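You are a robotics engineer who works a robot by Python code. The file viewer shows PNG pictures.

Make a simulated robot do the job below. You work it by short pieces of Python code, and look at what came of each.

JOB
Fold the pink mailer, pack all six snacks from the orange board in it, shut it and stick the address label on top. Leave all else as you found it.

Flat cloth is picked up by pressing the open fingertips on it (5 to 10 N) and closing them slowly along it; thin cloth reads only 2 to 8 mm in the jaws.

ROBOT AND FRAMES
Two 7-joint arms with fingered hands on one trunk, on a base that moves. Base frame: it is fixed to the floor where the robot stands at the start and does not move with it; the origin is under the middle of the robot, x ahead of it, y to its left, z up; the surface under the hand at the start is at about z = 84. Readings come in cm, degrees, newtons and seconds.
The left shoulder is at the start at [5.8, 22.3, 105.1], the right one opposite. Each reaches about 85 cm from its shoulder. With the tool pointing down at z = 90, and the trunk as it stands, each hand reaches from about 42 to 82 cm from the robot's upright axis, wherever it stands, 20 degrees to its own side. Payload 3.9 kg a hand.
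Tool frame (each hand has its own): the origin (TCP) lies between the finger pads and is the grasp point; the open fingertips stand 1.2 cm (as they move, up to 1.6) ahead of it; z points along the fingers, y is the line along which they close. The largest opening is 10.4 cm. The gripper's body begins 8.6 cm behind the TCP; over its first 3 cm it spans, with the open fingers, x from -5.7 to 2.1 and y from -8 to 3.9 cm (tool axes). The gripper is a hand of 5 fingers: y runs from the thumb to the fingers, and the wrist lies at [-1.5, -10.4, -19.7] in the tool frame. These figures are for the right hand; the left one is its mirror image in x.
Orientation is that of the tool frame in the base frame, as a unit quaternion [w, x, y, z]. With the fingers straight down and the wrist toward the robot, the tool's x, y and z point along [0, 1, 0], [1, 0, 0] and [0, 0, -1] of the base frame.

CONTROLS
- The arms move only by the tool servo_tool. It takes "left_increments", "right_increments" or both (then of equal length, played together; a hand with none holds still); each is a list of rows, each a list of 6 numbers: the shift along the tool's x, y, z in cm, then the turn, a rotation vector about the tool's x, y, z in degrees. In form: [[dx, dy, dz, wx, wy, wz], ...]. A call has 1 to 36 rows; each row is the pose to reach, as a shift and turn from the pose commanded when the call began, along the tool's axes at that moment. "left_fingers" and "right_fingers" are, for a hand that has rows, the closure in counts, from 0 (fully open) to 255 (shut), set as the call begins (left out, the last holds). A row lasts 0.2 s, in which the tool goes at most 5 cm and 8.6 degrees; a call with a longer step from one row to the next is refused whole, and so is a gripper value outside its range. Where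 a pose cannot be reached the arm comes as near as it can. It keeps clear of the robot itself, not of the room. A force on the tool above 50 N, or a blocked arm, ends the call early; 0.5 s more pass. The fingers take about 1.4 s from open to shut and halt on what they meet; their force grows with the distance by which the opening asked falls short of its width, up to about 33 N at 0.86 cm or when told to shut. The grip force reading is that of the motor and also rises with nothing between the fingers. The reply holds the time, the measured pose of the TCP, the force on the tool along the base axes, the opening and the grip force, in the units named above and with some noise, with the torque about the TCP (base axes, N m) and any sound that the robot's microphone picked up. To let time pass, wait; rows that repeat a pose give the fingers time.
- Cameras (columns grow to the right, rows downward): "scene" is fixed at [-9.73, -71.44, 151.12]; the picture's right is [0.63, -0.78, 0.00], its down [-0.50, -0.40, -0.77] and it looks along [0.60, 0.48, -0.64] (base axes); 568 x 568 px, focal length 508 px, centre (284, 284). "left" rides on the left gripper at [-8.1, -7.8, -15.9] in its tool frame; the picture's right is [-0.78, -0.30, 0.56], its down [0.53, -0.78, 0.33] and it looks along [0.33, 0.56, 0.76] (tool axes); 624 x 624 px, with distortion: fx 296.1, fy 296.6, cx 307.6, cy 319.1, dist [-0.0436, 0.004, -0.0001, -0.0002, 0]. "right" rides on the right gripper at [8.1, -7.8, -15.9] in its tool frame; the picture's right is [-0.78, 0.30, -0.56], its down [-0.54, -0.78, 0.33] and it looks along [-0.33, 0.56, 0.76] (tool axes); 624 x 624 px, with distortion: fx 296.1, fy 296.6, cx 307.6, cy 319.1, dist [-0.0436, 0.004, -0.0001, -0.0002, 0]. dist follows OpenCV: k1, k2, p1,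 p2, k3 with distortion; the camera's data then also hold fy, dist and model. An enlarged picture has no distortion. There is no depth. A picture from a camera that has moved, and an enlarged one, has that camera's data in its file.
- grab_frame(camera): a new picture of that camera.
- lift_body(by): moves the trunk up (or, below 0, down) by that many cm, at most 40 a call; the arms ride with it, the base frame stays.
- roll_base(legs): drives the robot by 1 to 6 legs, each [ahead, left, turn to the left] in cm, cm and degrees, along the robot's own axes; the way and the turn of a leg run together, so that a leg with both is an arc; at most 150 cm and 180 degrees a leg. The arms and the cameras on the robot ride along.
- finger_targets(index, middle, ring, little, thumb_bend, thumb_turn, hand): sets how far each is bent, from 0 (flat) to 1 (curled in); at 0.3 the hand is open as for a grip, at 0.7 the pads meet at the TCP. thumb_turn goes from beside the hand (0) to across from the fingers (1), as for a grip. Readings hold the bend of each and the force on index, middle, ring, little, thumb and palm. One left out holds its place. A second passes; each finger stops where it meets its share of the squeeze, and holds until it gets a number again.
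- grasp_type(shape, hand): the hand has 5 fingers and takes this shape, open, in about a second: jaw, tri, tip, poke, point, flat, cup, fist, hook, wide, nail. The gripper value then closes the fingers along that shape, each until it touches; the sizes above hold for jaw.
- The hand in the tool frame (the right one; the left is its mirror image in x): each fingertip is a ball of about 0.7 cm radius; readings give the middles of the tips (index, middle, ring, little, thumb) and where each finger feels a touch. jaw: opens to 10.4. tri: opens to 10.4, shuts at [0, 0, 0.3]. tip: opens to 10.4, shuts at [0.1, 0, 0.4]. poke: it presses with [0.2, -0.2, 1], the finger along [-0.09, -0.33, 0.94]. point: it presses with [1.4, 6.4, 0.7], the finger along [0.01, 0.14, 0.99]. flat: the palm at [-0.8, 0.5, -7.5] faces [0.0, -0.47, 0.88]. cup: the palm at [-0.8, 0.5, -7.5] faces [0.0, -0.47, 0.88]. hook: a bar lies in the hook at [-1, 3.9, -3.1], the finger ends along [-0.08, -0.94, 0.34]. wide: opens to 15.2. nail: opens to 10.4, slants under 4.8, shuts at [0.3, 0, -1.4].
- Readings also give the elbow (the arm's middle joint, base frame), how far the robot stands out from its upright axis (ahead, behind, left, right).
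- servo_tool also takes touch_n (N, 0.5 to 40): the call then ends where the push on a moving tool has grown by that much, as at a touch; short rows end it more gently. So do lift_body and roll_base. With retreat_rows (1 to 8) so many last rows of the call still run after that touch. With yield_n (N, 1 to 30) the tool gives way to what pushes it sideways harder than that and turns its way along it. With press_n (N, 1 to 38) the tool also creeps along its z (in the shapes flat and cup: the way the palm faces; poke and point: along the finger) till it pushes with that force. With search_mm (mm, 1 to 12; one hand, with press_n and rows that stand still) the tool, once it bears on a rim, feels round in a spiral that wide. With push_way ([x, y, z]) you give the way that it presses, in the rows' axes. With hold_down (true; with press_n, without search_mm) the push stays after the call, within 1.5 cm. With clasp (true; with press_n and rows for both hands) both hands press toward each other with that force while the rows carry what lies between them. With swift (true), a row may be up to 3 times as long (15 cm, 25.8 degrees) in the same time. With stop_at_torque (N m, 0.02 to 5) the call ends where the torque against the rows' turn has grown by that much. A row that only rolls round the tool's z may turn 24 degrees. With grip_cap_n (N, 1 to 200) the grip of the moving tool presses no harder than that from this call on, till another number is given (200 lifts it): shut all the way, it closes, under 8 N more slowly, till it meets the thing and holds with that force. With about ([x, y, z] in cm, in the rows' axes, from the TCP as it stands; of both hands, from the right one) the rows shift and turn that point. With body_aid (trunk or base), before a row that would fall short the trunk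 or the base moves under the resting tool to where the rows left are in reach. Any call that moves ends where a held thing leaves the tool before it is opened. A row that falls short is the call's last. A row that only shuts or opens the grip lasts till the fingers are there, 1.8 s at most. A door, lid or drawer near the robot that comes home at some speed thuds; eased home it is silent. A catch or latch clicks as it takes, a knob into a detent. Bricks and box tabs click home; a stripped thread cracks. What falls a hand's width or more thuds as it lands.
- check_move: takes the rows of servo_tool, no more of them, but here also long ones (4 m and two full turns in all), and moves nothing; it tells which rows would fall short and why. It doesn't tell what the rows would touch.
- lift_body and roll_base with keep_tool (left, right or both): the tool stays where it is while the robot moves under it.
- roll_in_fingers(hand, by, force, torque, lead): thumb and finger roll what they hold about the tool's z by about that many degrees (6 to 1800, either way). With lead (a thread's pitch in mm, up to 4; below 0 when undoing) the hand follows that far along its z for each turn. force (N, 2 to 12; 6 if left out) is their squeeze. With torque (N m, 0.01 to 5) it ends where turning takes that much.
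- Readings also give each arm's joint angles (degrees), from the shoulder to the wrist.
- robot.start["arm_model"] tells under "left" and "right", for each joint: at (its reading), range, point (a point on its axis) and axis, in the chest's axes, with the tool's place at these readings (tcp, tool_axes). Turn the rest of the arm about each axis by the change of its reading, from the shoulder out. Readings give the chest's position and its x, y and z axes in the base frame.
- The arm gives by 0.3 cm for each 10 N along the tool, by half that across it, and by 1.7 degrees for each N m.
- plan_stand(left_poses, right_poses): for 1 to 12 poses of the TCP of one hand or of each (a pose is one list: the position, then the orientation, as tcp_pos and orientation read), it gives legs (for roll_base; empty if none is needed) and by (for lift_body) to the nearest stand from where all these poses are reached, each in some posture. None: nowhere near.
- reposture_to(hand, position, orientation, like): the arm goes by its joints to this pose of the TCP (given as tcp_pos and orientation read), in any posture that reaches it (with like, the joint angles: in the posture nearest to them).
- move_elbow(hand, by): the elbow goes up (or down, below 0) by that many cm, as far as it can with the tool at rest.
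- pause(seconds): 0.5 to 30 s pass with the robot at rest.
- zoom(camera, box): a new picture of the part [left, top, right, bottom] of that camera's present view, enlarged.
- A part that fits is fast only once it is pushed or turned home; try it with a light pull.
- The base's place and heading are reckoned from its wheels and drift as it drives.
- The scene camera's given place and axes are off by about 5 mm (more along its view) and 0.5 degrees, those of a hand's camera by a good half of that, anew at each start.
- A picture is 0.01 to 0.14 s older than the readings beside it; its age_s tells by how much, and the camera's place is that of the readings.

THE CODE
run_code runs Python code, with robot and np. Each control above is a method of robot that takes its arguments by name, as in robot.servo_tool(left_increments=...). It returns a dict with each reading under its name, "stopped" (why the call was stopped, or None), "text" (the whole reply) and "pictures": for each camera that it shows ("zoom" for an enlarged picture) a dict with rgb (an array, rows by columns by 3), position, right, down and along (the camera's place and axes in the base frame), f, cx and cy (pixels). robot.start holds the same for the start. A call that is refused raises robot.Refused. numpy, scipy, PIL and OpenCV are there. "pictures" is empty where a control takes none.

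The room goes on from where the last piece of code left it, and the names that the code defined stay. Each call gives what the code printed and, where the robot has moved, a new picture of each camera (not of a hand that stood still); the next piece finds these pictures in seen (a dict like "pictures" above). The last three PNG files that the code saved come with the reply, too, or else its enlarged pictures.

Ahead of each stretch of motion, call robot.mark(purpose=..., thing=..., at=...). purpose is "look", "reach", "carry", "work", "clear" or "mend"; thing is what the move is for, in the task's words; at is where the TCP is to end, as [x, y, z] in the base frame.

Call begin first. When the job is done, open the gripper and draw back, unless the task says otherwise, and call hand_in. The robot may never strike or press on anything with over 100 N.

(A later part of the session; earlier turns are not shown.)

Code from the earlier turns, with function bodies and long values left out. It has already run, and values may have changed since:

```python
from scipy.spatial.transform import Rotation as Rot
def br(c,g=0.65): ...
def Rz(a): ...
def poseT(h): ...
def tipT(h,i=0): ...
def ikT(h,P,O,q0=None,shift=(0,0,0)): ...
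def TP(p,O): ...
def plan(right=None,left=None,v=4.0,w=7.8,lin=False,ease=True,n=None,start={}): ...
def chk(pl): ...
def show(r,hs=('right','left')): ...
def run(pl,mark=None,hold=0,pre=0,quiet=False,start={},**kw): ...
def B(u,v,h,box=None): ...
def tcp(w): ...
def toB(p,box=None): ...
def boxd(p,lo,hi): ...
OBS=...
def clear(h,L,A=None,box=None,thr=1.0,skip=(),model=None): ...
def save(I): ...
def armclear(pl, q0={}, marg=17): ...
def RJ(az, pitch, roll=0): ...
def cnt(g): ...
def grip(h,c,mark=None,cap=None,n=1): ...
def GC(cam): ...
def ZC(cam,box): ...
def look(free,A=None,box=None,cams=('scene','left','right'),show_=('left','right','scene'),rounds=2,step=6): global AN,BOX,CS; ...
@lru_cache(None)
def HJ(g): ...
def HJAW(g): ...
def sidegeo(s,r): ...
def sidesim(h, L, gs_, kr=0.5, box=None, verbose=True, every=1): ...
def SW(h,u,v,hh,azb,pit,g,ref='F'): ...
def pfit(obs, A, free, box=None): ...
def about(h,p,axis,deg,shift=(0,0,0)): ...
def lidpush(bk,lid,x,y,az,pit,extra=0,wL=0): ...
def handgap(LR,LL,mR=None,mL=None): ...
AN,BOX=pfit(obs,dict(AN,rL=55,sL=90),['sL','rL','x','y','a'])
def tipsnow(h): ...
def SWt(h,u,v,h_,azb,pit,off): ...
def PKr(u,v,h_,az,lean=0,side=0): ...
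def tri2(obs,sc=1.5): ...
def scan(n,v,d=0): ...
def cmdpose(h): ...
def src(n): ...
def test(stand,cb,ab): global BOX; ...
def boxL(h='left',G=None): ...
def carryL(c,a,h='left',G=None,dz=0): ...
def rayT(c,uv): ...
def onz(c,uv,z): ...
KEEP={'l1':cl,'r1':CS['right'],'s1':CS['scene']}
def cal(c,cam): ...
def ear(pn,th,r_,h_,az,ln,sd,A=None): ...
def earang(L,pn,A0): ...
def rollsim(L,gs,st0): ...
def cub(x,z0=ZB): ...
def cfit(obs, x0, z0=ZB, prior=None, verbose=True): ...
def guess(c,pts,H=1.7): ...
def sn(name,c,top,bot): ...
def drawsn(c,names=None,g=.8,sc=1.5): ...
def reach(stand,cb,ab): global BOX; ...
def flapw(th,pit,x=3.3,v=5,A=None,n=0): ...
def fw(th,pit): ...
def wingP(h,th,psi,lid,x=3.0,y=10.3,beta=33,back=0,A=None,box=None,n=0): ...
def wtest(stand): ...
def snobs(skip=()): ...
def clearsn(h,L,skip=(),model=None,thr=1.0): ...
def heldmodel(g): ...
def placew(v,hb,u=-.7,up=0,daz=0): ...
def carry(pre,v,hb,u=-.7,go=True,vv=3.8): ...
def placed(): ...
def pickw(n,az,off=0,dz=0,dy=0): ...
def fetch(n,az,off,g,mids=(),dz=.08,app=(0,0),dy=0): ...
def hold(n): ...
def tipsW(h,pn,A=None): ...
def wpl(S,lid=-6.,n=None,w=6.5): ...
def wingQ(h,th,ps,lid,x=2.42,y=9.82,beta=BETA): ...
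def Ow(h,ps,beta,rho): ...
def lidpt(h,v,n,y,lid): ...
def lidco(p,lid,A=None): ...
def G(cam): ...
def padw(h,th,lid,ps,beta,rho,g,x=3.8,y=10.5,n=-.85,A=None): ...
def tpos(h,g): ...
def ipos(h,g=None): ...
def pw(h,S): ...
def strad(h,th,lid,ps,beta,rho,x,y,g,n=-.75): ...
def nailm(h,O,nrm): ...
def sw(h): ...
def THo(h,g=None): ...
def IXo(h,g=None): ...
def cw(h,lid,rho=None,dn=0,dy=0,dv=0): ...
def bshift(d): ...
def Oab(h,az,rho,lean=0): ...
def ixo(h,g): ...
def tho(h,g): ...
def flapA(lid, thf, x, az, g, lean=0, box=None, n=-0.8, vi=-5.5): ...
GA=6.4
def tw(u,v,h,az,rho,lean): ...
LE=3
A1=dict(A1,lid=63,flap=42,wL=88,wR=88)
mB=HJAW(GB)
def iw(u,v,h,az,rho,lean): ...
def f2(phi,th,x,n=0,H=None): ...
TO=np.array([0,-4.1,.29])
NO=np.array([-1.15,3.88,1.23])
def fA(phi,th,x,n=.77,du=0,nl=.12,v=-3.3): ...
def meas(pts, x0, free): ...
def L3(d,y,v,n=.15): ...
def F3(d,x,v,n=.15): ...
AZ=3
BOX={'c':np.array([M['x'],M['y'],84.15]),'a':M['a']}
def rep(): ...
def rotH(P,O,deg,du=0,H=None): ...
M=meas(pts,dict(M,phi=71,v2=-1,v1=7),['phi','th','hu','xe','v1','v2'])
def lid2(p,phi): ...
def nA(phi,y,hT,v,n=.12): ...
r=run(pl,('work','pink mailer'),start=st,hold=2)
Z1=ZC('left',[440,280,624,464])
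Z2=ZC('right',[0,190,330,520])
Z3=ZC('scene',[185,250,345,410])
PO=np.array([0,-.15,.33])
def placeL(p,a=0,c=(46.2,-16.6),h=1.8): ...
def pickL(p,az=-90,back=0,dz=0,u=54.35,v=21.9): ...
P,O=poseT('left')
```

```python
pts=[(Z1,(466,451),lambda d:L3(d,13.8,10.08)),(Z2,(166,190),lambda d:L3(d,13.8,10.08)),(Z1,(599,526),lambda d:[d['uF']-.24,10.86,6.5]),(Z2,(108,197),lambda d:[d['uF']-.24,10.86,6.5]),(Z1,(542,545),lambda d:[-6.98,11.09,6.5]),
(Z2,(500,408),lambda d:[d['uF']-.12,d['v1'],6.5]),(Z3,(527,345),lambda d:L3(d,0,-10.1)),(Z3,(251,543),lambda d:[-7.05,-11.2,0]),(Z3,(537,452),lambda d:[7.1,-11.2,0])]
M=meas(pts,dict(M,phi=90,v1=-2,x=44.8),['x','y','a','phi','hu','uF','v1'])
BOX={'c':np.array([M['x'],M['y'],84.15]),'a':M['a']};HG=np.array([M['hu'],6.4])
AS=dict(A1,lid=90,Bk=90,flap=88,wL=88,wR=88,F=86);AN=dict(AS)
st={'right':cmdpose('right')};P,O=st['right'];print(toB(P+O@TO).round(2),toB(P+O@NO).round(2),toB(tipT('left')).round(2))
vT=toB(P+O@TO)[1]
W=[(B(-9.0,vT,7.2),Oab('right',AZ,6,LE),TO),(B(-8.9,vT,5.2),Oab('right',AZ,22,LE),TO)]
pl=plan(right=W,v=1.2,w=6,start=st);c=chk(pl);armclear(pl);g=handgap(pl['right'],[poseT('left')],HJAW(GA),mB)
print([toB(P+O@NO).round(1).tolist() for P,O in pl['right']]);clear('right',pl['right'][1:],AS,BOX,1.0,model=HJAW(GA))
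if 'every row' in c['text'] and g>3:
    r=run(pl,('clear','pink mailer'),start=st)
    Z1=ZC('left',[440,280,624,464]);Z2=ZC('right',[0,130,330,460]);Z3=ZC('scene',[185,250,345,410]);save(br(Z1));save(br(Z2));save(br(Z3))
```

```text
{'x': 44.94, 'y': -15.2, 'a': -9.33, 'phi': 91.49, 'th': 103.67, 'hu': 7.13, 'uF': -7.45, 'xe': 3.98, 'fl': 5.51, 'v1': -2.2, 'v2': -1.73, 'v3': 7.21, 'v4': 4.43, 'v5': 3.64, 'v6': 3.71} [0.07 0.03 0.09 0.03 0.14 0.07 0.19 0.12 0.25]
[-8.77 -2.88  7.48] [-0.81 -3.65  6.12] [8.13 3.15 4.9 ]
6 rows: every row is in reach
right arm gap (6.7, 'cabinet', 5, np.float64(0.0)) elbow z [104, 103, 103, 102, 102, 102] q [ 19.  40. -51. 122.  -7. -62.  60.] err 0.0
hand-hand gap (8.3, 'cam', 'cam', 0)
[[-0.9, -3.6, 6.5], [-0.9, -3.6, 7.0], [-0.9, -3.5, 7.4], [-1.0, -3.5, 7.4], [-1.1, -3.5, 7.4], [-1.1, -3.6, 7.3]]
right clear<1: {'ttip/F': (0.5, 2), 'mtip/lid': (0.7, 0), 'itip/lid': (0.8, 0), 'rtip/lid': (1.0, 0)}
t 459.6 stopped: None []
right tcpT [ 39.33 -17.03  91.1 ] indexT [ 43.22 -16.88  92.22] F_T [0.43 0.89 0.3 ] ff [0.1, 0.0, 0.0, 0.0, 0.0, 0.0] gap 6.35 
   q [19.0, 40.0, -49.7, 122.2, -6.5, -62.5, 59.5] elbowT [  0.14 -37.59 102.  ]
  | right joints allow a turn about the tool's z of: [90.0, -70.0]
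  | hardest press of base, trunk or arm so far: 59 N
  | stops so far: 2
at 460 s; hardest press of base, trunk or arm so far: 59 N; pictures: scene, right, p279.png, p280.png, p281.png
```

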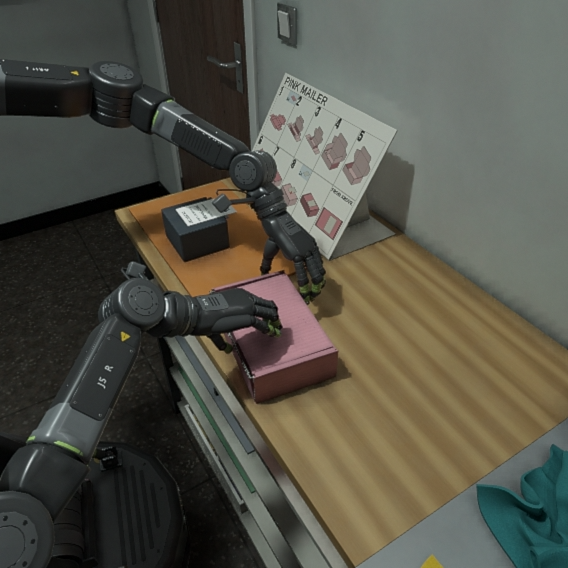

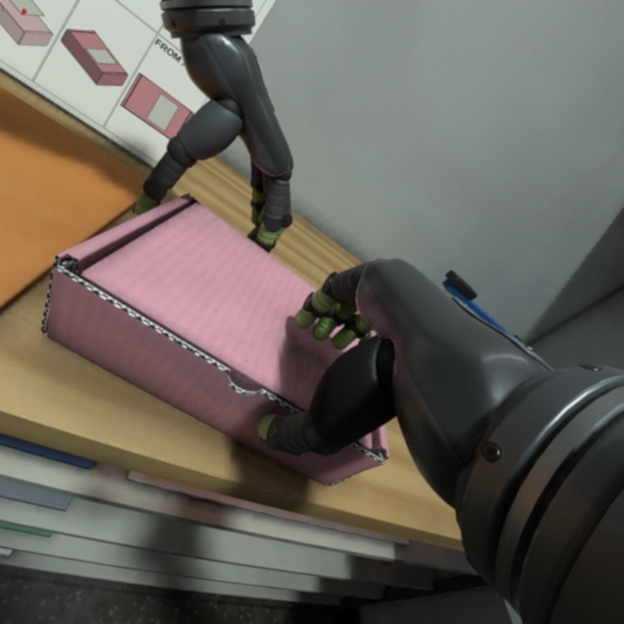

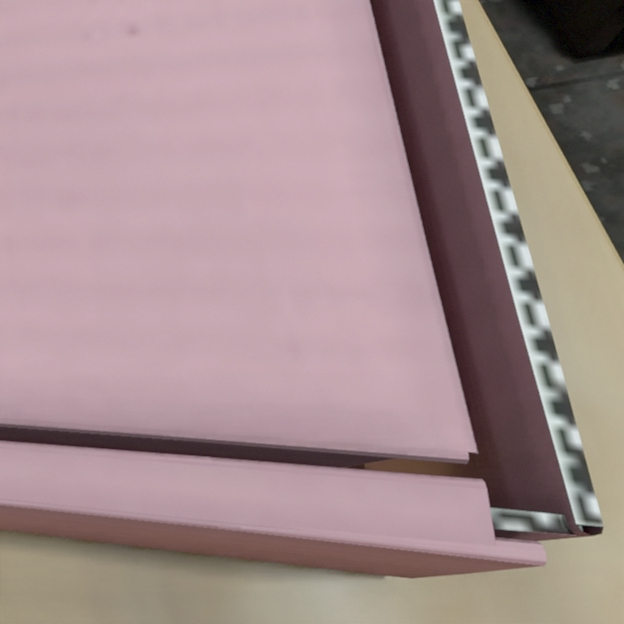

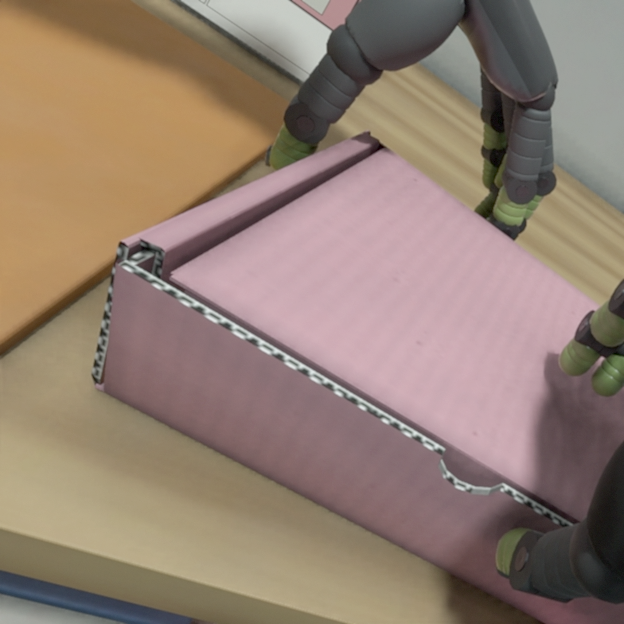

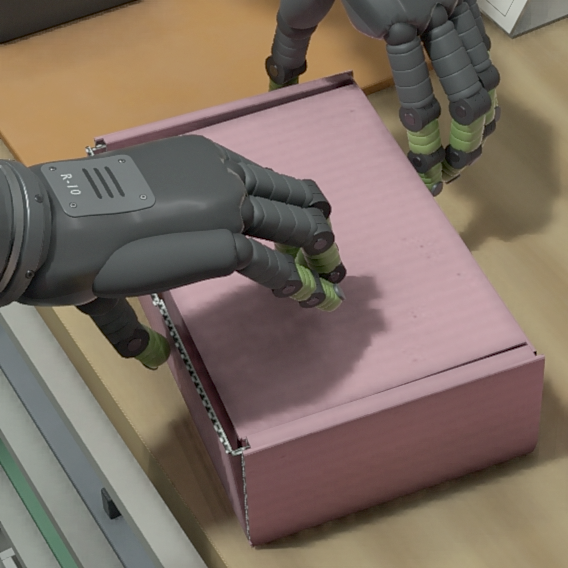

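```python
st={'right':cmdpose('right')};P,O=st['right'];piv=B(7.45,3.15,0);t0=toB(P+O@TO);print(t0.round(2))
def pv(deg,u):
    p=B(u,t0[1],t0[2]);R=Rz(deg);d=p-piv;return (piv+R@d,Rz(deg*.8)@O,TO)
W=[pv(0,-8.1),pv(4.5,-7.95),pv(9,-7.9)]
pl=plan(right=W,v=.9,start=st);c=chk(pl);armclear(pl);g=handgap(pl['right'],[poseT('left')],HJAW(GA),mB)
if 'every row' in c['text'] and g>3:
    r=run(pl,('carry','pink mailer'),start=st);show(r,('left',))
    R=Rz(9);c2=piv+R@(BOX['c']+Rz(BOX['a'])[:,0]*.2-piv)
    look(['x','y','a'],A=AS,box={'c':c2,'a':BOX['a']+9},show_=('left','right','scene'),step=4)
```

```text
[-8.92 -2.88  5.18]
6 rows: every row is in reach
right arm gap (6.8, 'cabinet', 0, np.float64(0.0)) elbow z [101, 102, 103, 103, 104, 104] q [ 23.  46. -50. 118.   3. -50.  55.] err 0.0
hand-hand gap (8.8, 'idip', 'ipip', 5)
t 461.2 stopped: None []
right tcpT [ 41.07 -19.3   91.15] indexT [ 44.92 -18.67  92.25] F_T [-2.88  0.7  -1.9 ] ff [0.0, 0.0, 0.0, 0.1, 2.4, 0.0] gap 6.4 
   q [22.8, 45.5, -49.5, 118.2, 3.5, -51.5, 54.4] elbowT [  0.37 -40.19 104.55]
  | left_touch: [[-1.28, 4.98, -1.07], -, -, -, -]
  | right_touch: [-, -, -, -, [-0.02, -3.58, 0.46]]
  | right joints allow a turn about the tool's z of: [110.0, -50.0]
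  | hardest press of base, trunk or arm so far: 59 N
  | stops so far: 2
t 461.2 stopped: None []
left tcpT [52.63 -8.23 89.24] indexT [ 53.69 -13.48  88.99] F_T [ 2.75  0.63 -0.1 ] ff [2.7, 0.1, 0.0, 0.0, 0.1, 0.0] gap 8.95 
   q [76.3, 16.2, -99.7, 61.8, 105.4, -37.0, -21.3] elbowT [ 36.89  27.49 118.07]
  | left_touch: [[-1.28, 4.98, -1.07], -, -, -, -]
  | right_touch: [-, -, -, -, [-0.02, -3.58, 0.46]]
  | right joints allow a turn about the tool's z of: [110.0, -50.0]
  | hardest press of base, trunk or arm so far: 59 N
  | stops so far: 2
{} [ 46.02 -16.35  84.15] 0.2
at 461 s; hardest press of base, trunk or arm so far: 59 N; pictures: scene, right, p282.png, p283.png, p284.png
```

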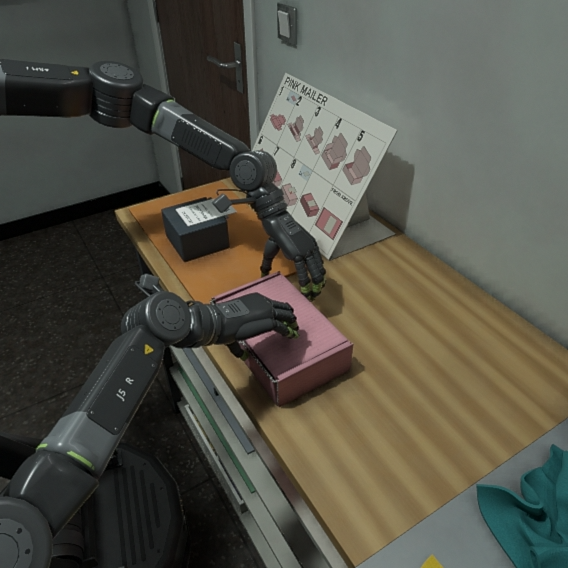

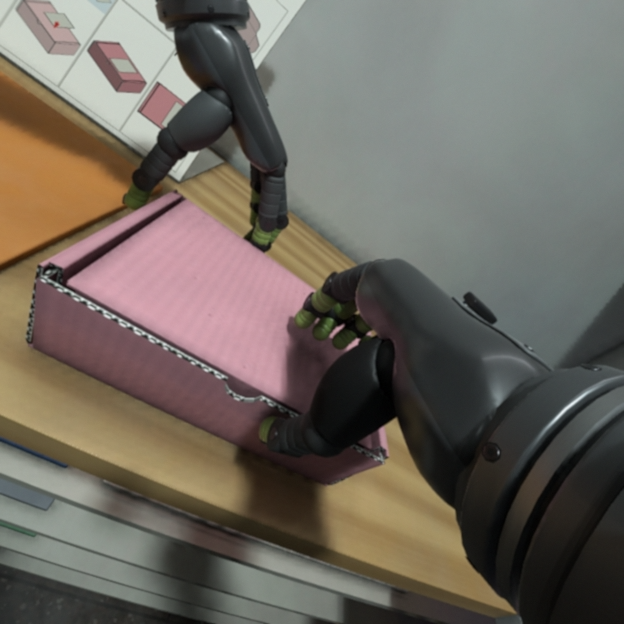

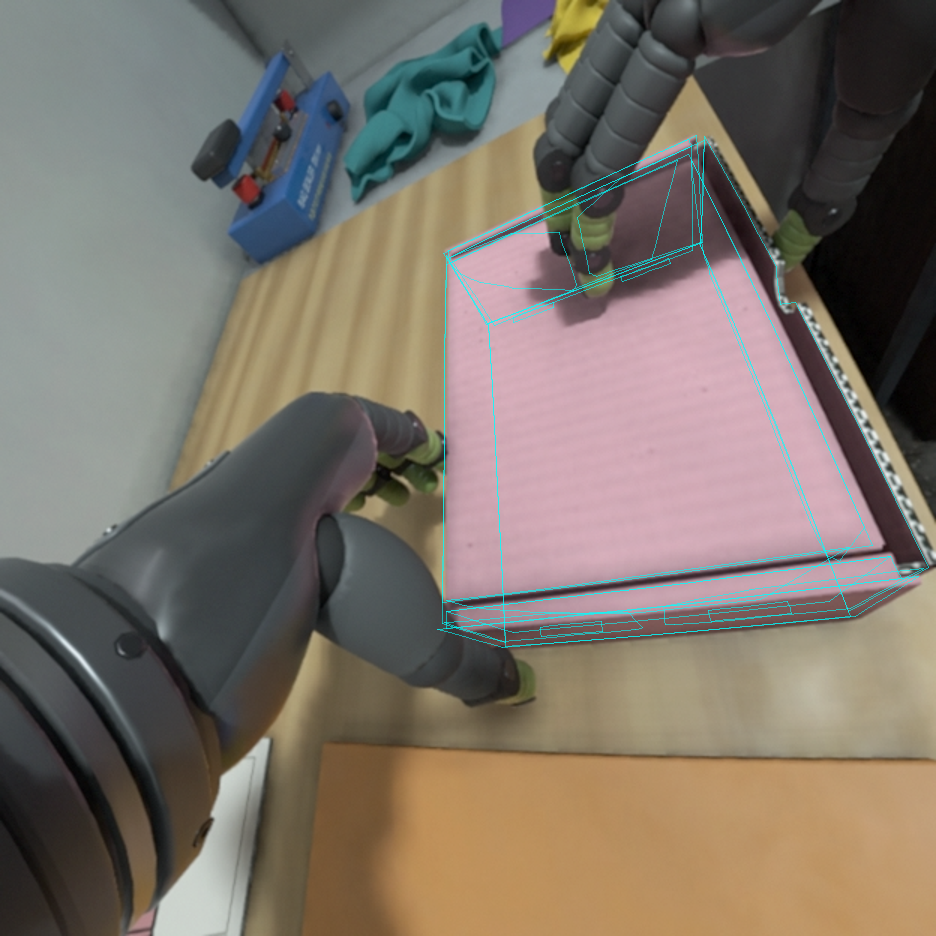

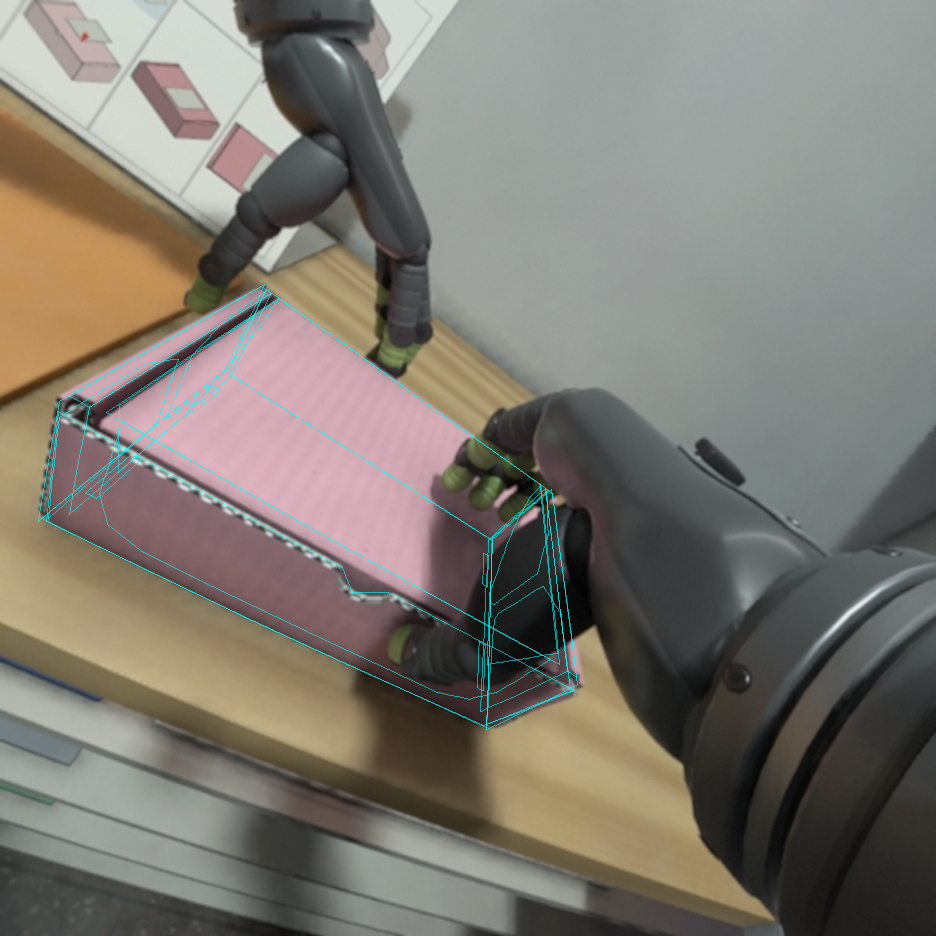

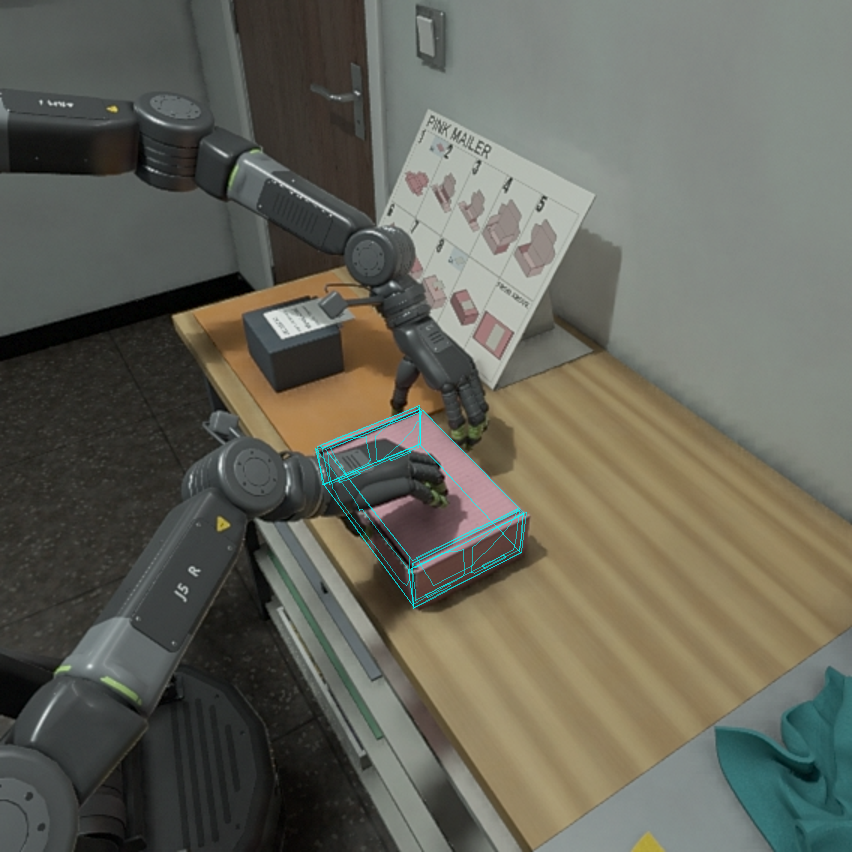

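```python
st={h:cmdpose(h) for h in('left','right')}
P,O=st['left'];Pr,Or=st['right']
WL=[TP(P+np.array([.6,.2,3.2]),O),TP([53.5,0,97.5],RJ(-68,80)),TP([54.2,12,100.5],RJ(-78,64)),TP([54.5,25,100],RJ(-86,47)),pickL(36,-89,6.5,2.2)]
WR=[TP(Pr+np.array([-.8,-.2,1.0]),Or),TP(B(-6.0,-5.0,11.0),Oab('right',12,16,3)),TP(B(-5.0,-8.0,12.5),Oab('right',18,12,3))]
pl=plan(left=WL,right=WR,v=4.2,start=st);c=chk(pl);armclear(pl,marg=10)
clear('left',pl['left'][1:],AS,BOX,1.5,model=HJAW(9));clear('right',pl['right'][2:],AS,BOX,1.0,model=HJAW(GA));handgap(pl['right'],pl['left'],HJAW(GA),HJAW(9))
print([p.round(1).tolist() for p,o in pl['left']])
```

```text
13 rows: every row is in reach
right arm gap (7.3, 'cabinet', 0, np.float64(0.0)) elbow z [104, 105, 106, 107, 108, 108, 109, 110, 111, 112, 113, 113, 113] q [ 44.  59. -56. 114.  49. -46.  23.] err 0.0
left arm gap (9.0, 'board', 12, np.float64(1.0)) elbow z [119, 121, 123, 124, 122, 120, 118, 117, 116, 114, 111, 110, 109] q [  46.   44.  -45.   28.  154.  -99. -112.] err 0.0
left clear<1.5: {}
right clear<1: {}
hand-hand gap (9.4, 'idip', 'idip', 0)
[[52.9, -8.2, 91.6], [53.3, -6.2, 94.7], [53.4, -2.7, 96.5], [53.6, 0.9, 97.8], [53.8, 4.6, 99.1], [54.0, 8.4, 100.1], [54.2, 12.2, 100.5], [54.3, 16.1, 100.5], [54.4, 20.1, 100.3], [54.5, 24.0, 100.1], [54.4, 26.9, 98.4], [54.3, 28.1, 95.9], [54.2, 28.6, 94.7]]
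at 461 s; hardest press of base, trunk or arm so far: 59 N; pictures: scene
```

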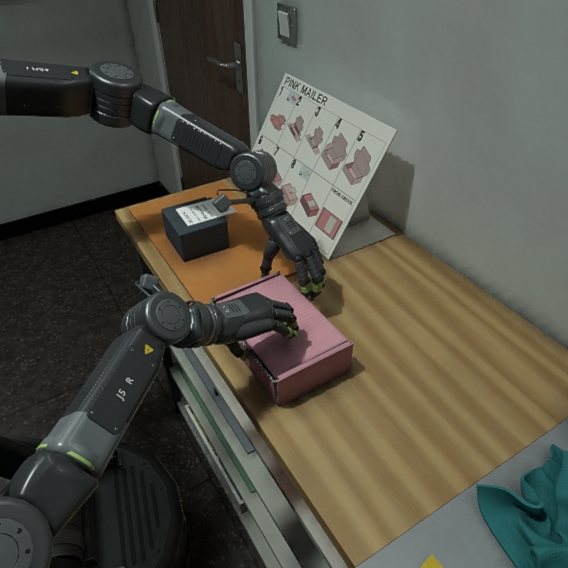

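```python
s2={'left':(P+np.array([.55,0,.15]),O),'right':(Pr+np.array([-.45,0,.05]),Or)}
WL[0]=TP(P+np.array([.8,.2,3.2]),O)
pl=plan(left=WL,right=WR,v=4.2,start=s2);pl={h:[s2[h]]+pl[h] for h in pl};c=chk(pl)
if 'every row' in c['text']:
    r=run(pl,('reach','address label','left'),start=st)
    Z1=ZC('left',[230,230,624,624]);Z3=ZC('scene',[150,170,290,310]);save(br(Z1));save(br(Z3));CS={k:GC(k) for k in('scene','left','right')}
```

```text
14 rows: every row is in reach
t 465.4 stopped: None []
right tcpT [ 41.14 -24.26  96.6 ] indexT [ 44.74 -22.45  96.99] F_T [0.19 0.07 1.  ] ff [0.0, 0.0, 0.0, 0.0, 0.1, 0.0] gap 6.27 
   q [44.4, 59.1, -56.9, 113.9, 49.1, -45.6, 23.2] elbowT [  2.01 -45.53 114.14]
left tcpT [54.18 28.46 94.42] indexT [53.61 25.02 98.5 ] F_T [ 0.34  0.86 -0.6 ] ff [0.1, 0.1, 0.0, 0.0, 0.0, 0.0] gap 8.96 
   q [43.8, 40.7, -31.7, 26.4, 141.6, -101.2, -110.3] elbowT [ 28.16  42.79 108.94]
  | left joints allow a turn about the tool's z of: [0.0, -90.0]
  | right joints allow a turn about the tool's z of: [90.0, -190.0]
  | hardest press of base, trunk or arm so far: 59 N
  | stops so far: 2
at 465 s; hardest press of base, trunk or arm so far: 59 N; pictures: scene, right, left, p285.png, p286.png
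```

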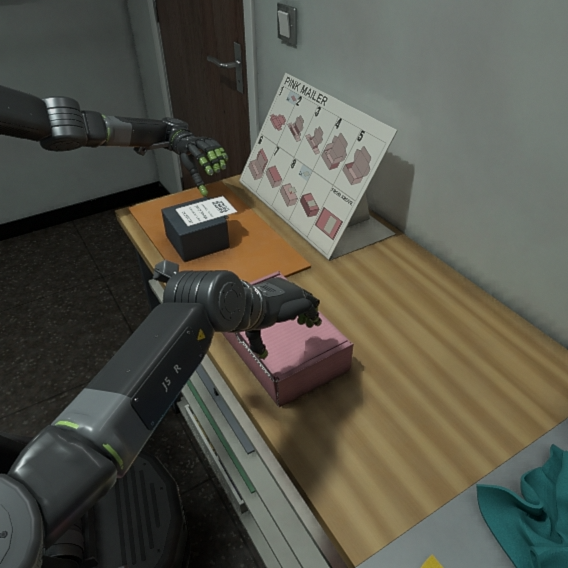

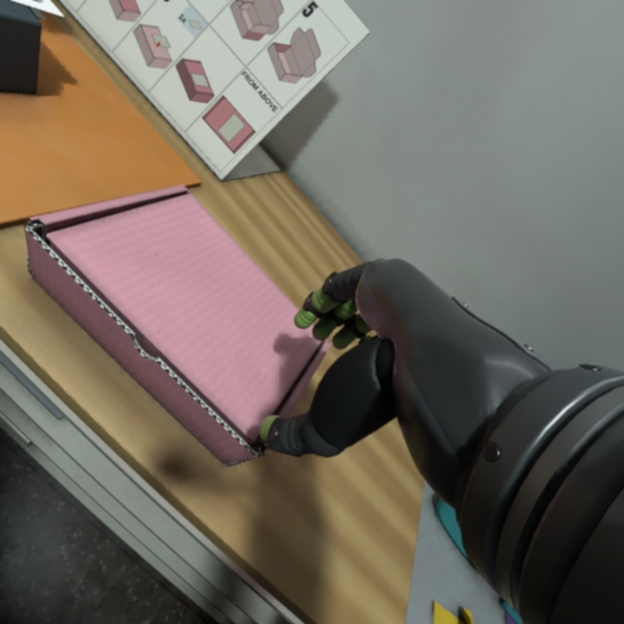

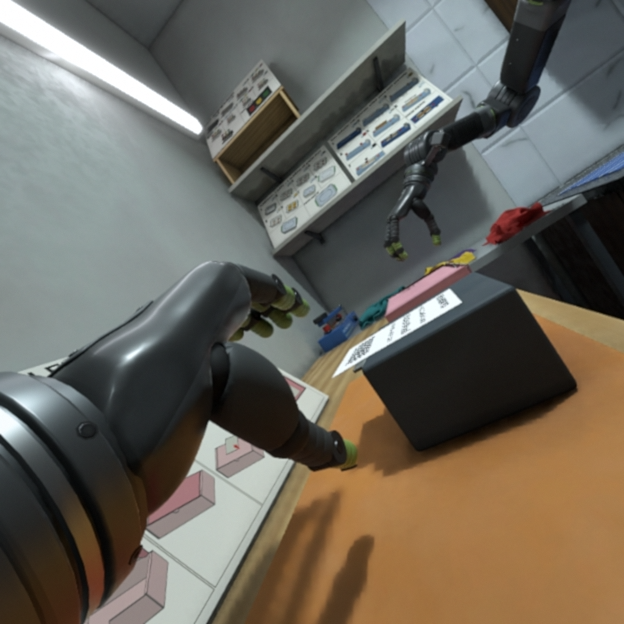

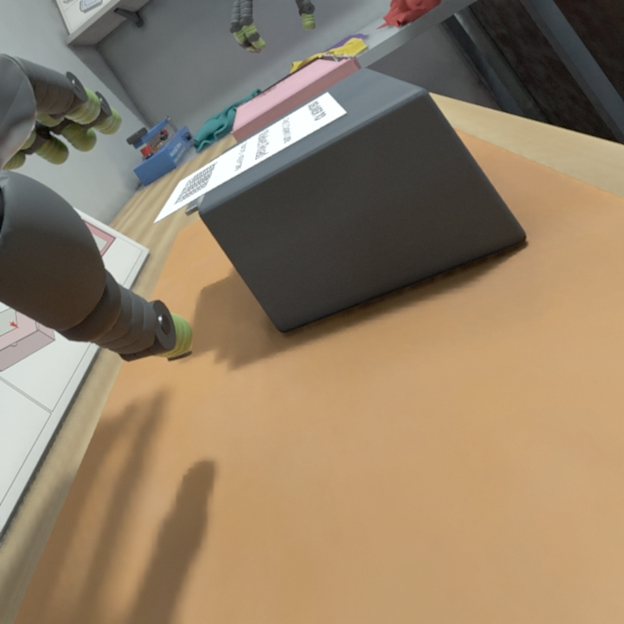

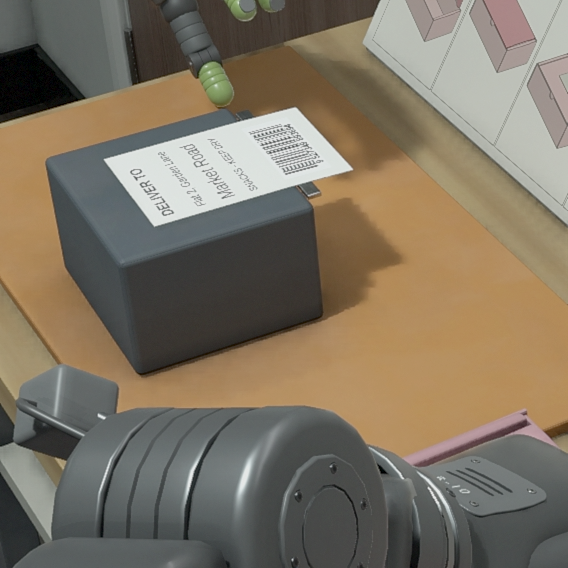

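```python
Z4=ZC('left',[315,300,420,405]);save(br(Z4))
K=KEEP['l7z']
print(tri2([(Z1,(154,221)),(K,(234,538))],1),tri2([(Z1,(154,221)),(Z3,(296,107))],1),tri2([(K,(234,538)),(Z3,(296,107))],1))
print('far right',tri2([(K,(56,197)),(Z3,(353,171))],1),'near left',tri2([(Z1,(347,112)),(Z3,(104,158))],1),'near right',tri2([(Z1,(328,92)),(Z3,(154,226))],1))
print('bar',tri2([(Z1,(185,210)),(K,(446,511))],1))
```

```text
(array([55.3 , 23.66, 92.52]), 0.09) (array([55.32, 23.21, 92.36]), 0.09) (array([55.45, 23.52, 92.11]), 0.06)
far right (array([55.1 , 15.89, 92.03]), 0.06) near left (array([43.98, 23.82, 92.4 ]), 0.01) near right (array([43.61, 16.16, 92.41]), 0.02)
bar (array([53.02, 24.9 , 92.45]), 0.12)
at 465 s; hardest press of base, trunk or arm so far: 59 N; pictures: p287.png
```

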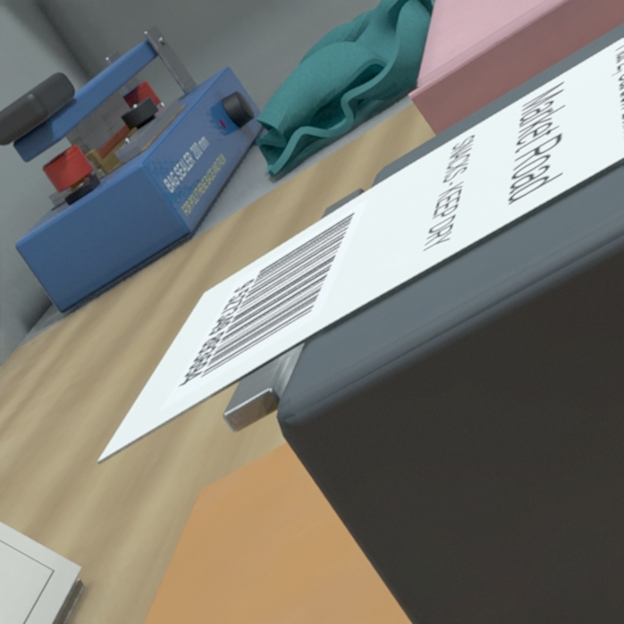

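```python
OBS['label']=([43.7,16.0,92.42],[55.3,23.7,92.48]);OBS['disp']=([40.9,13.9,84],[52.4,26.3,92.4]);OBS['bar']=([52.3,14.6,92.05],[53.0,24.95,92.4])
st={'left':cmdpose('left')}
def pk(p=34,az=-91.5,back=0,dz=0): return pickL(p,az,back,dz+.3,54.28,22.25)
W=[pk(35,-90,3.2,.4),pk()]
pl=plan(left=W,v=1.8,start=st);c=chk(pl)
for g in(3.0,):clear('left',pl['left'],AS,BOX,.9,model=HJAW(g))
clear('left',pl['left'][-1:],AS,BOX,.6,model=HJAW(.5))
if 'every row' in c['text']:
    r=run(pl,('reach','address label'),start=st,pre=1,left_fingers=cnt(3.0))
    Z4=ZC('left',[240,270,440,470]);Z3=ZC('scene',[170,160,270,260]);save(br(Z4));save(br(Z3))
    P,O=poseT('left');print([(P+O@np.array(t)).round(2).tolist() for t in r['left_fingertips']],(P+O@PO).round(2))
```

```text
6 rows: every row is in reach
left clear<0.9: {'tip2/disp': (0.7, 5), 'tip2/bar': (0.9, 5)}
left clear<0.6: {'ttip/label': (-0.1, 0), 'itip/label': (0.1, 0), 'mtip/label': (0.1, 0), 'td/label': (0.1, 0), 'tip2/bar': (0.3, 0), 'itip/bar': (0.4, 0), 'td/bar': (0.4, 0), 'ttip/bar': (0.6, 0)}
t 468.4 stopped: None []
left tcpT [54.3  22.32 92.73] indexT [53.65 20.76 94.34] F_T [ 0.19 -0.25 -0.4 ] ff [0.0, 0.1, 0.0, 0.1, 0.1, 0.1] gap 3.05 
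   q [43.7, 34.3, -31.3, 26.7, 139.3, -98.4, -111.2] elbowT [ 29.02  39.87 107.82]
  | left joints allow a turn about the tool's z of: [0.0, -90.0]
  | hardest press of base, trunk or arm so far: 59 N
  | stops so far: 2
[[53.65, 20.76, 94.34], [55.41, 20.67, 94.37], [56.96, 20.94, 94.66], [58.53, 21.77, 95.46], [54.34, 23.37, 90.71]] [54.3  22.14 92.42]
at 468 s; hardest press of base, trunk or arm so far: 59 N; pictures: scene, left, p288.png, p289.png
```

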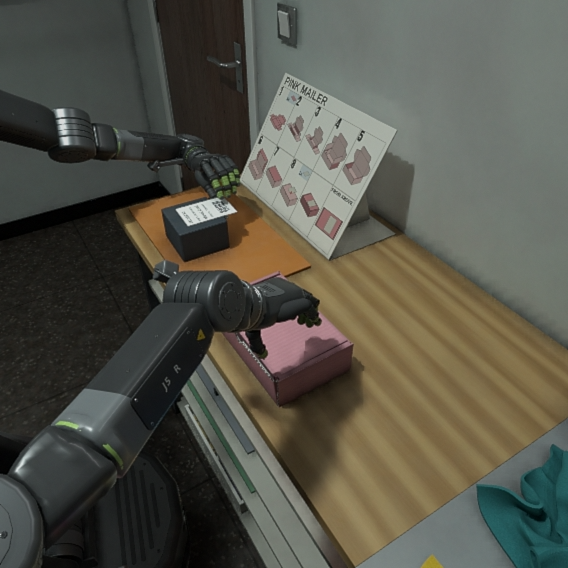

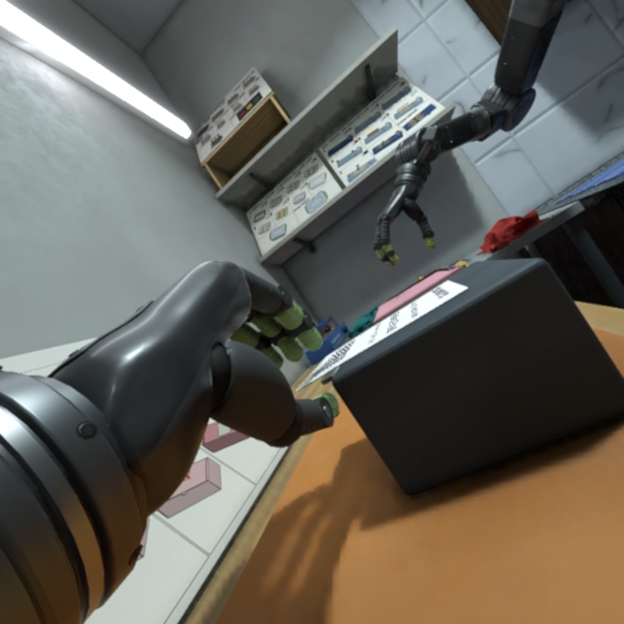

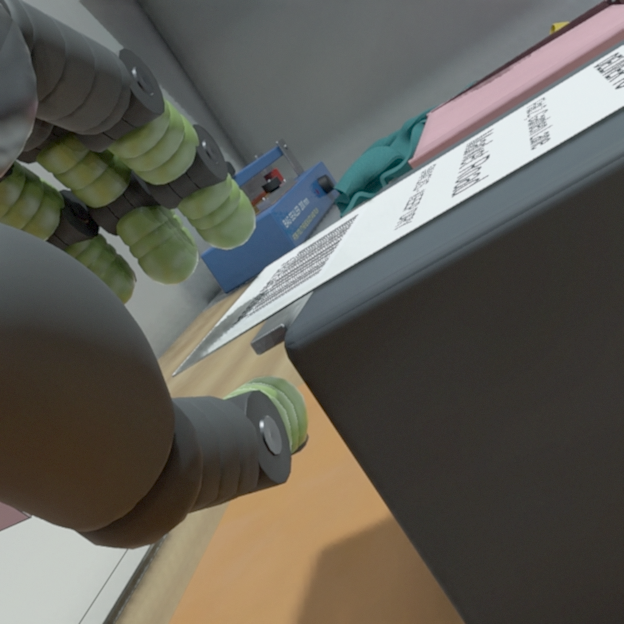

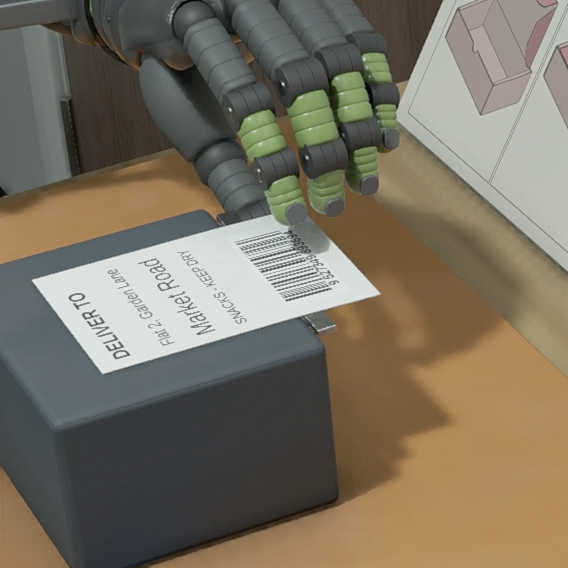

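```python
print(tri2([(Z4,(172,376)),(Z1,(154,221)),(K,(234,538))],1),tri2([(Z4,(172,376)),(Z3,(318,208))],1))
r=grip('left',255,('reach','address label'),cap=10)
Z4=ZC('left',[240,240,500,500]);Z3=ZC('scene',[160,160,270,270]);save(br(Z4));save(br(Z3))
P,O=poseT('left');print([(P+O@np.array(t)).round(2).tolist() for t in r['left_fingertips']])
```

```text
(array([55.35, 23.6 , 92.4 ]), 0.15) (array([55.82, 22.83, 92.2 ]), 0.03)
t 470.0 stopped: None []
left tcpT [54.34 22.28 92.78] indexT [53.75 21.46 92.97] F_T [ 0.05 -1.36  3.4 ] ff [3.0, 0.7, 0.0, 0.0, 0.4, 0.0] gap 0.0 
   q [43.9, 34.2, -31.4, 26.4, 139.3, -98.6, -111.3] elbowT [ 29.09  39.89 107.74]
  | left_mean force: [-0.09, -0.07, 0.6]
  | left_touch: [[-0.76, 0.05, 0.62], [1.09, 0.14, 0.56], -, -, [0.01, -0.1, -0.07]]
  | right_mean force: [0.03, 0.25, -0.19]
  | left joints allow a turn about the tool's z of: [0.0, -90.0]
  | hardest press of base, trunk or arm so far: 59 N
  | stops so far: 2
grip 9.9 [[-0.56, 0.63, 0.59], [1.12, 0.65, 0.4], [2.68, 0.2, 0.0], [4.2, 0.41, -1.19], [-0.04, -0.82, 0.3]] [-0.03, 0.02, 0.01]
[[53.75, 21.46, 92.97], [55.44, 21.56, 93.1], [57.01, 22.1, 92.95], [58.55, 22.93, 93.79], [54.3, 22.49, 91.93]]
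at 470 s; hardest press of base, trunk or arm so far: 59 N; pictures: scene, left, p290.png, p291.png
```

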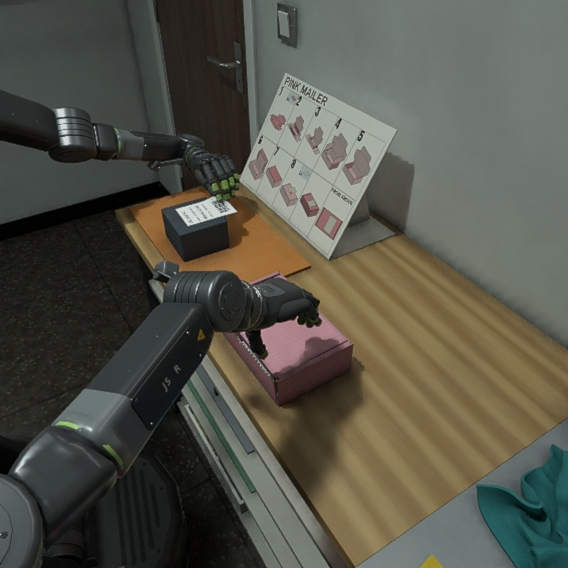

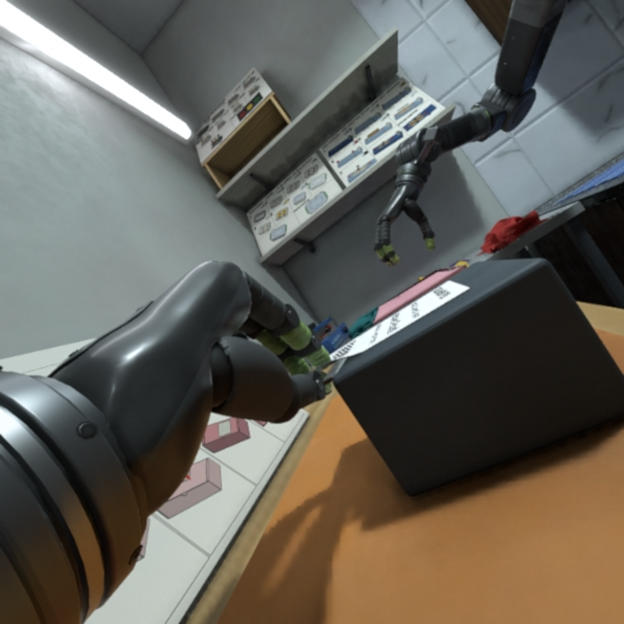

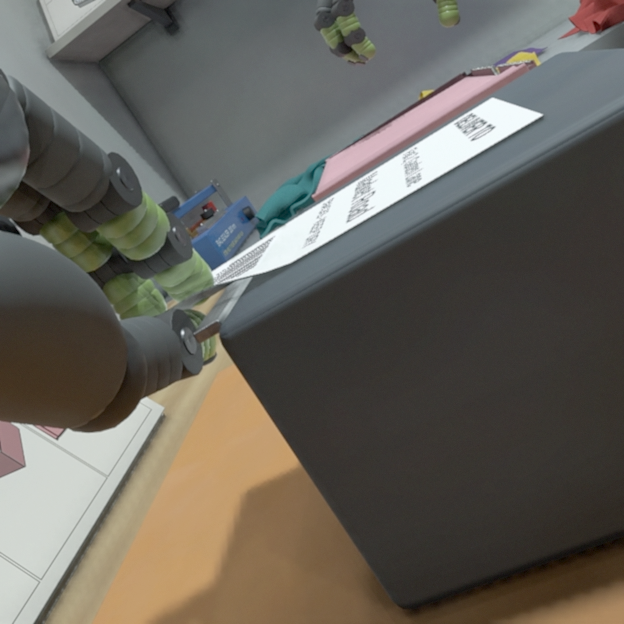

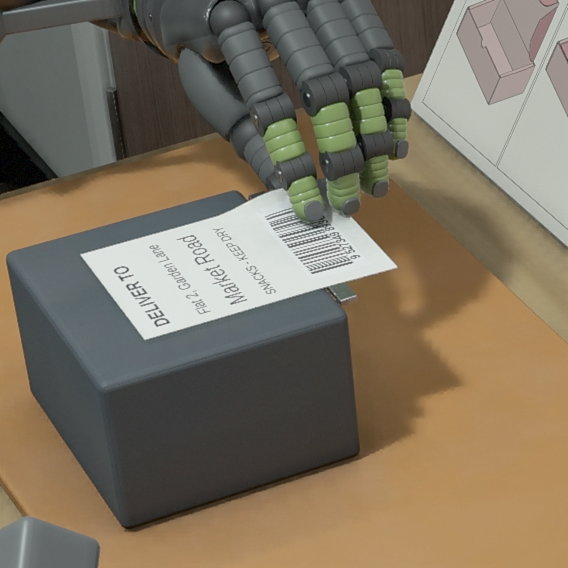

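```python
st={'left':cmdpose('left')};P,O=st['left'];p0=P+O@PO
def Rv(g): return Rot.from_rotvec([0,-np.radians(g),0]).as_matrix()
W=[(p0+np.array(d),Rv(g)@O,PO) for d,g in[((-.15,0,1.0),4),((-1.2,-.1,3.6),14),((-2.7,-.3,7.0),24),((-3.0,-.6,9.6),28)]]
pl=plan(left=W,v=1.0,start=st);c=chk(pl);armclear(pl,marg=10);clear('left',pl['left'][1:],AS,BOX,.5,model=HJAW(.3),skip=())
if 'every row' in c['text']:
    r=run(pl,('work','address label'),start=st,left_fingers=255,grip_cap_n=18,touch_n=13)
    print(r['left_grip_force'],r['left_moment'],r['left_fingertips'])
    Z3=ZC('scene',[150,130,290,270]);save(br(Z3))
```

```text
12 rows: every row is in reach
left arm gap (5.6, 'board', 0, np.float64(1.0)) elbow z [107, 106, 106, 106, 106, 106, 106, 106, 106, 106, 107, 107] q [  27.   49.  -20.   71.  144.  -82. -119.] err 0.0
left clear<0.5: {'ttip/label': (0.1, 0), 'td/label': (0.1, 0), 'tip2/bar': (0.3, 0), 'td/bar': (0.5, 0)}
t 474.5 stopped: None []
left tcpT [ 51.29  21.8  102.27] indexT [ 50.78  21.21 102.21] F_T [-0.82 -0.39 -0.8 ] ff [9.9, 4.3, 0.0, 0.0, 14.4, 0.0] gap 0.0 
   q [26.4, 47.8, -18.7, 70.5, 142.6, -82.4, -118.2] elbowT [ 22.08  47.94 107.03]
  | left_touch: [[-0.49, 0.13, 0.44], [1.11, 0.19, 0.23], -, -, [-0.02, 0.13, 0.33]]
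  | left joints allow a turn about the tool's z of: [80.0, -110.0]
  | hardest press of base, trunk or arm so far: 59 N
  | stops so far: 2
18.1 [0.0, -0.01, -0.01] [[-0.46, 0.49, 0.41], [1.12, 0.65, 0.4], [2.72, 0.01, -0.02], [4.2, 0.17, -1.1], [-0.02, -0.38, 0.19]]
at 474 s; hardest press of base, trunk or arm so far: 59 N; pictures: scene, left, p292.png
```

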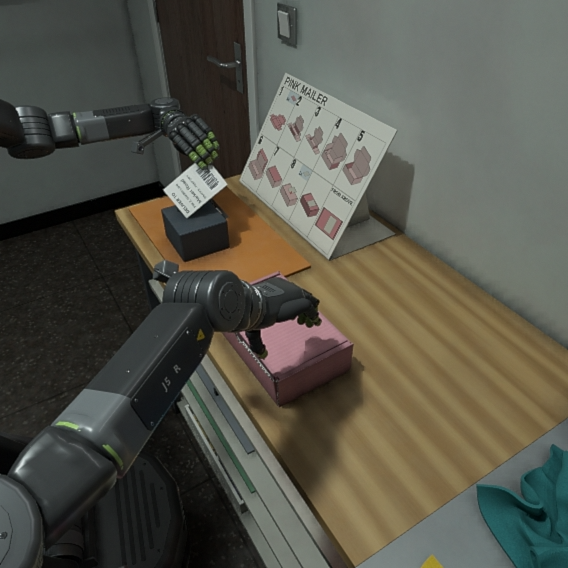

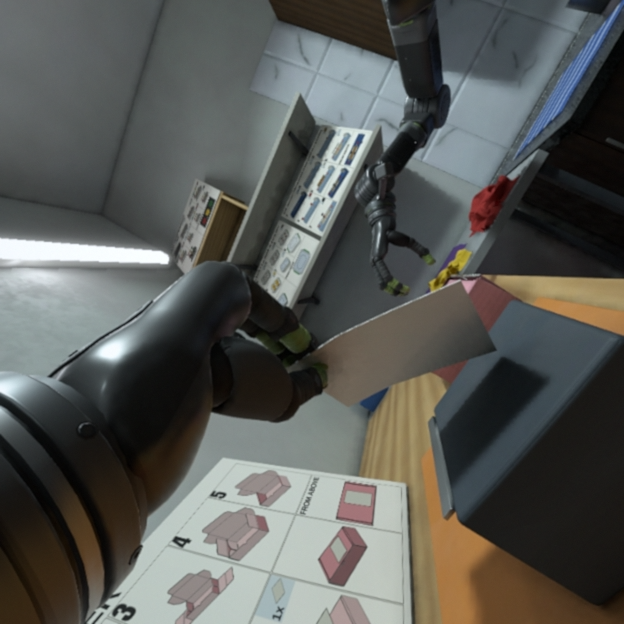

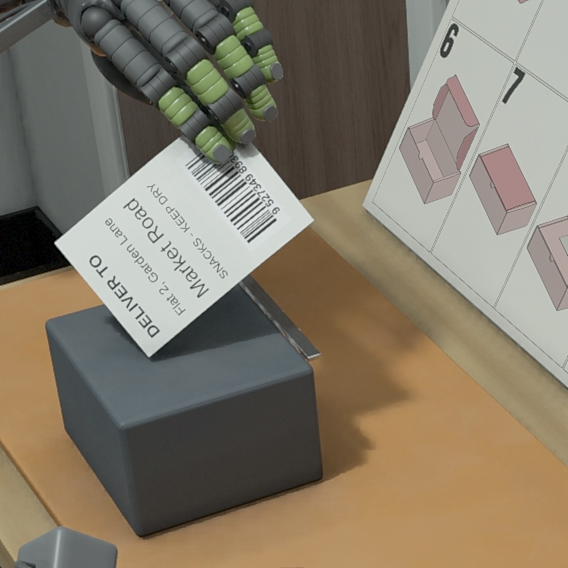

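```python
Z4=ZC('left',[290,230,520,460]);save(br(Z4))
CL=GC('left')
LC={}
for n,a,b in[('nl',(461,281),(54,243)),('nr',(495,350),(149,357)),('fr',(350,405),(314,219))]:
    p,e=tri2([(CL,a),(Z3,b)],1);LC[n]=p;P,O=poseT('left');print(n,p.round(2),e,'tool',(O.T@(p-P)).round(2))
print(np.linalg.norm(LC['nl']-LC['nr']),np.linalg.norm(LC['nr']-LC['fr']))
```

```text
nl [42.1  23.77 97.78] 0.06 tool [-10.27  -0.7   -1.54]
nr [44.51 18.62 92.73] 0.07 tool [-10.33  -2.47   5.86]
fr [53.87 17.02 98.7 ] 0.05 tool [ 0.78 -0.98  6.38]
7.607663602526663 11.217587594971329
at 474 s; hardest press of base, trunk or arm so far: 59 N; pictures: p293.png
```

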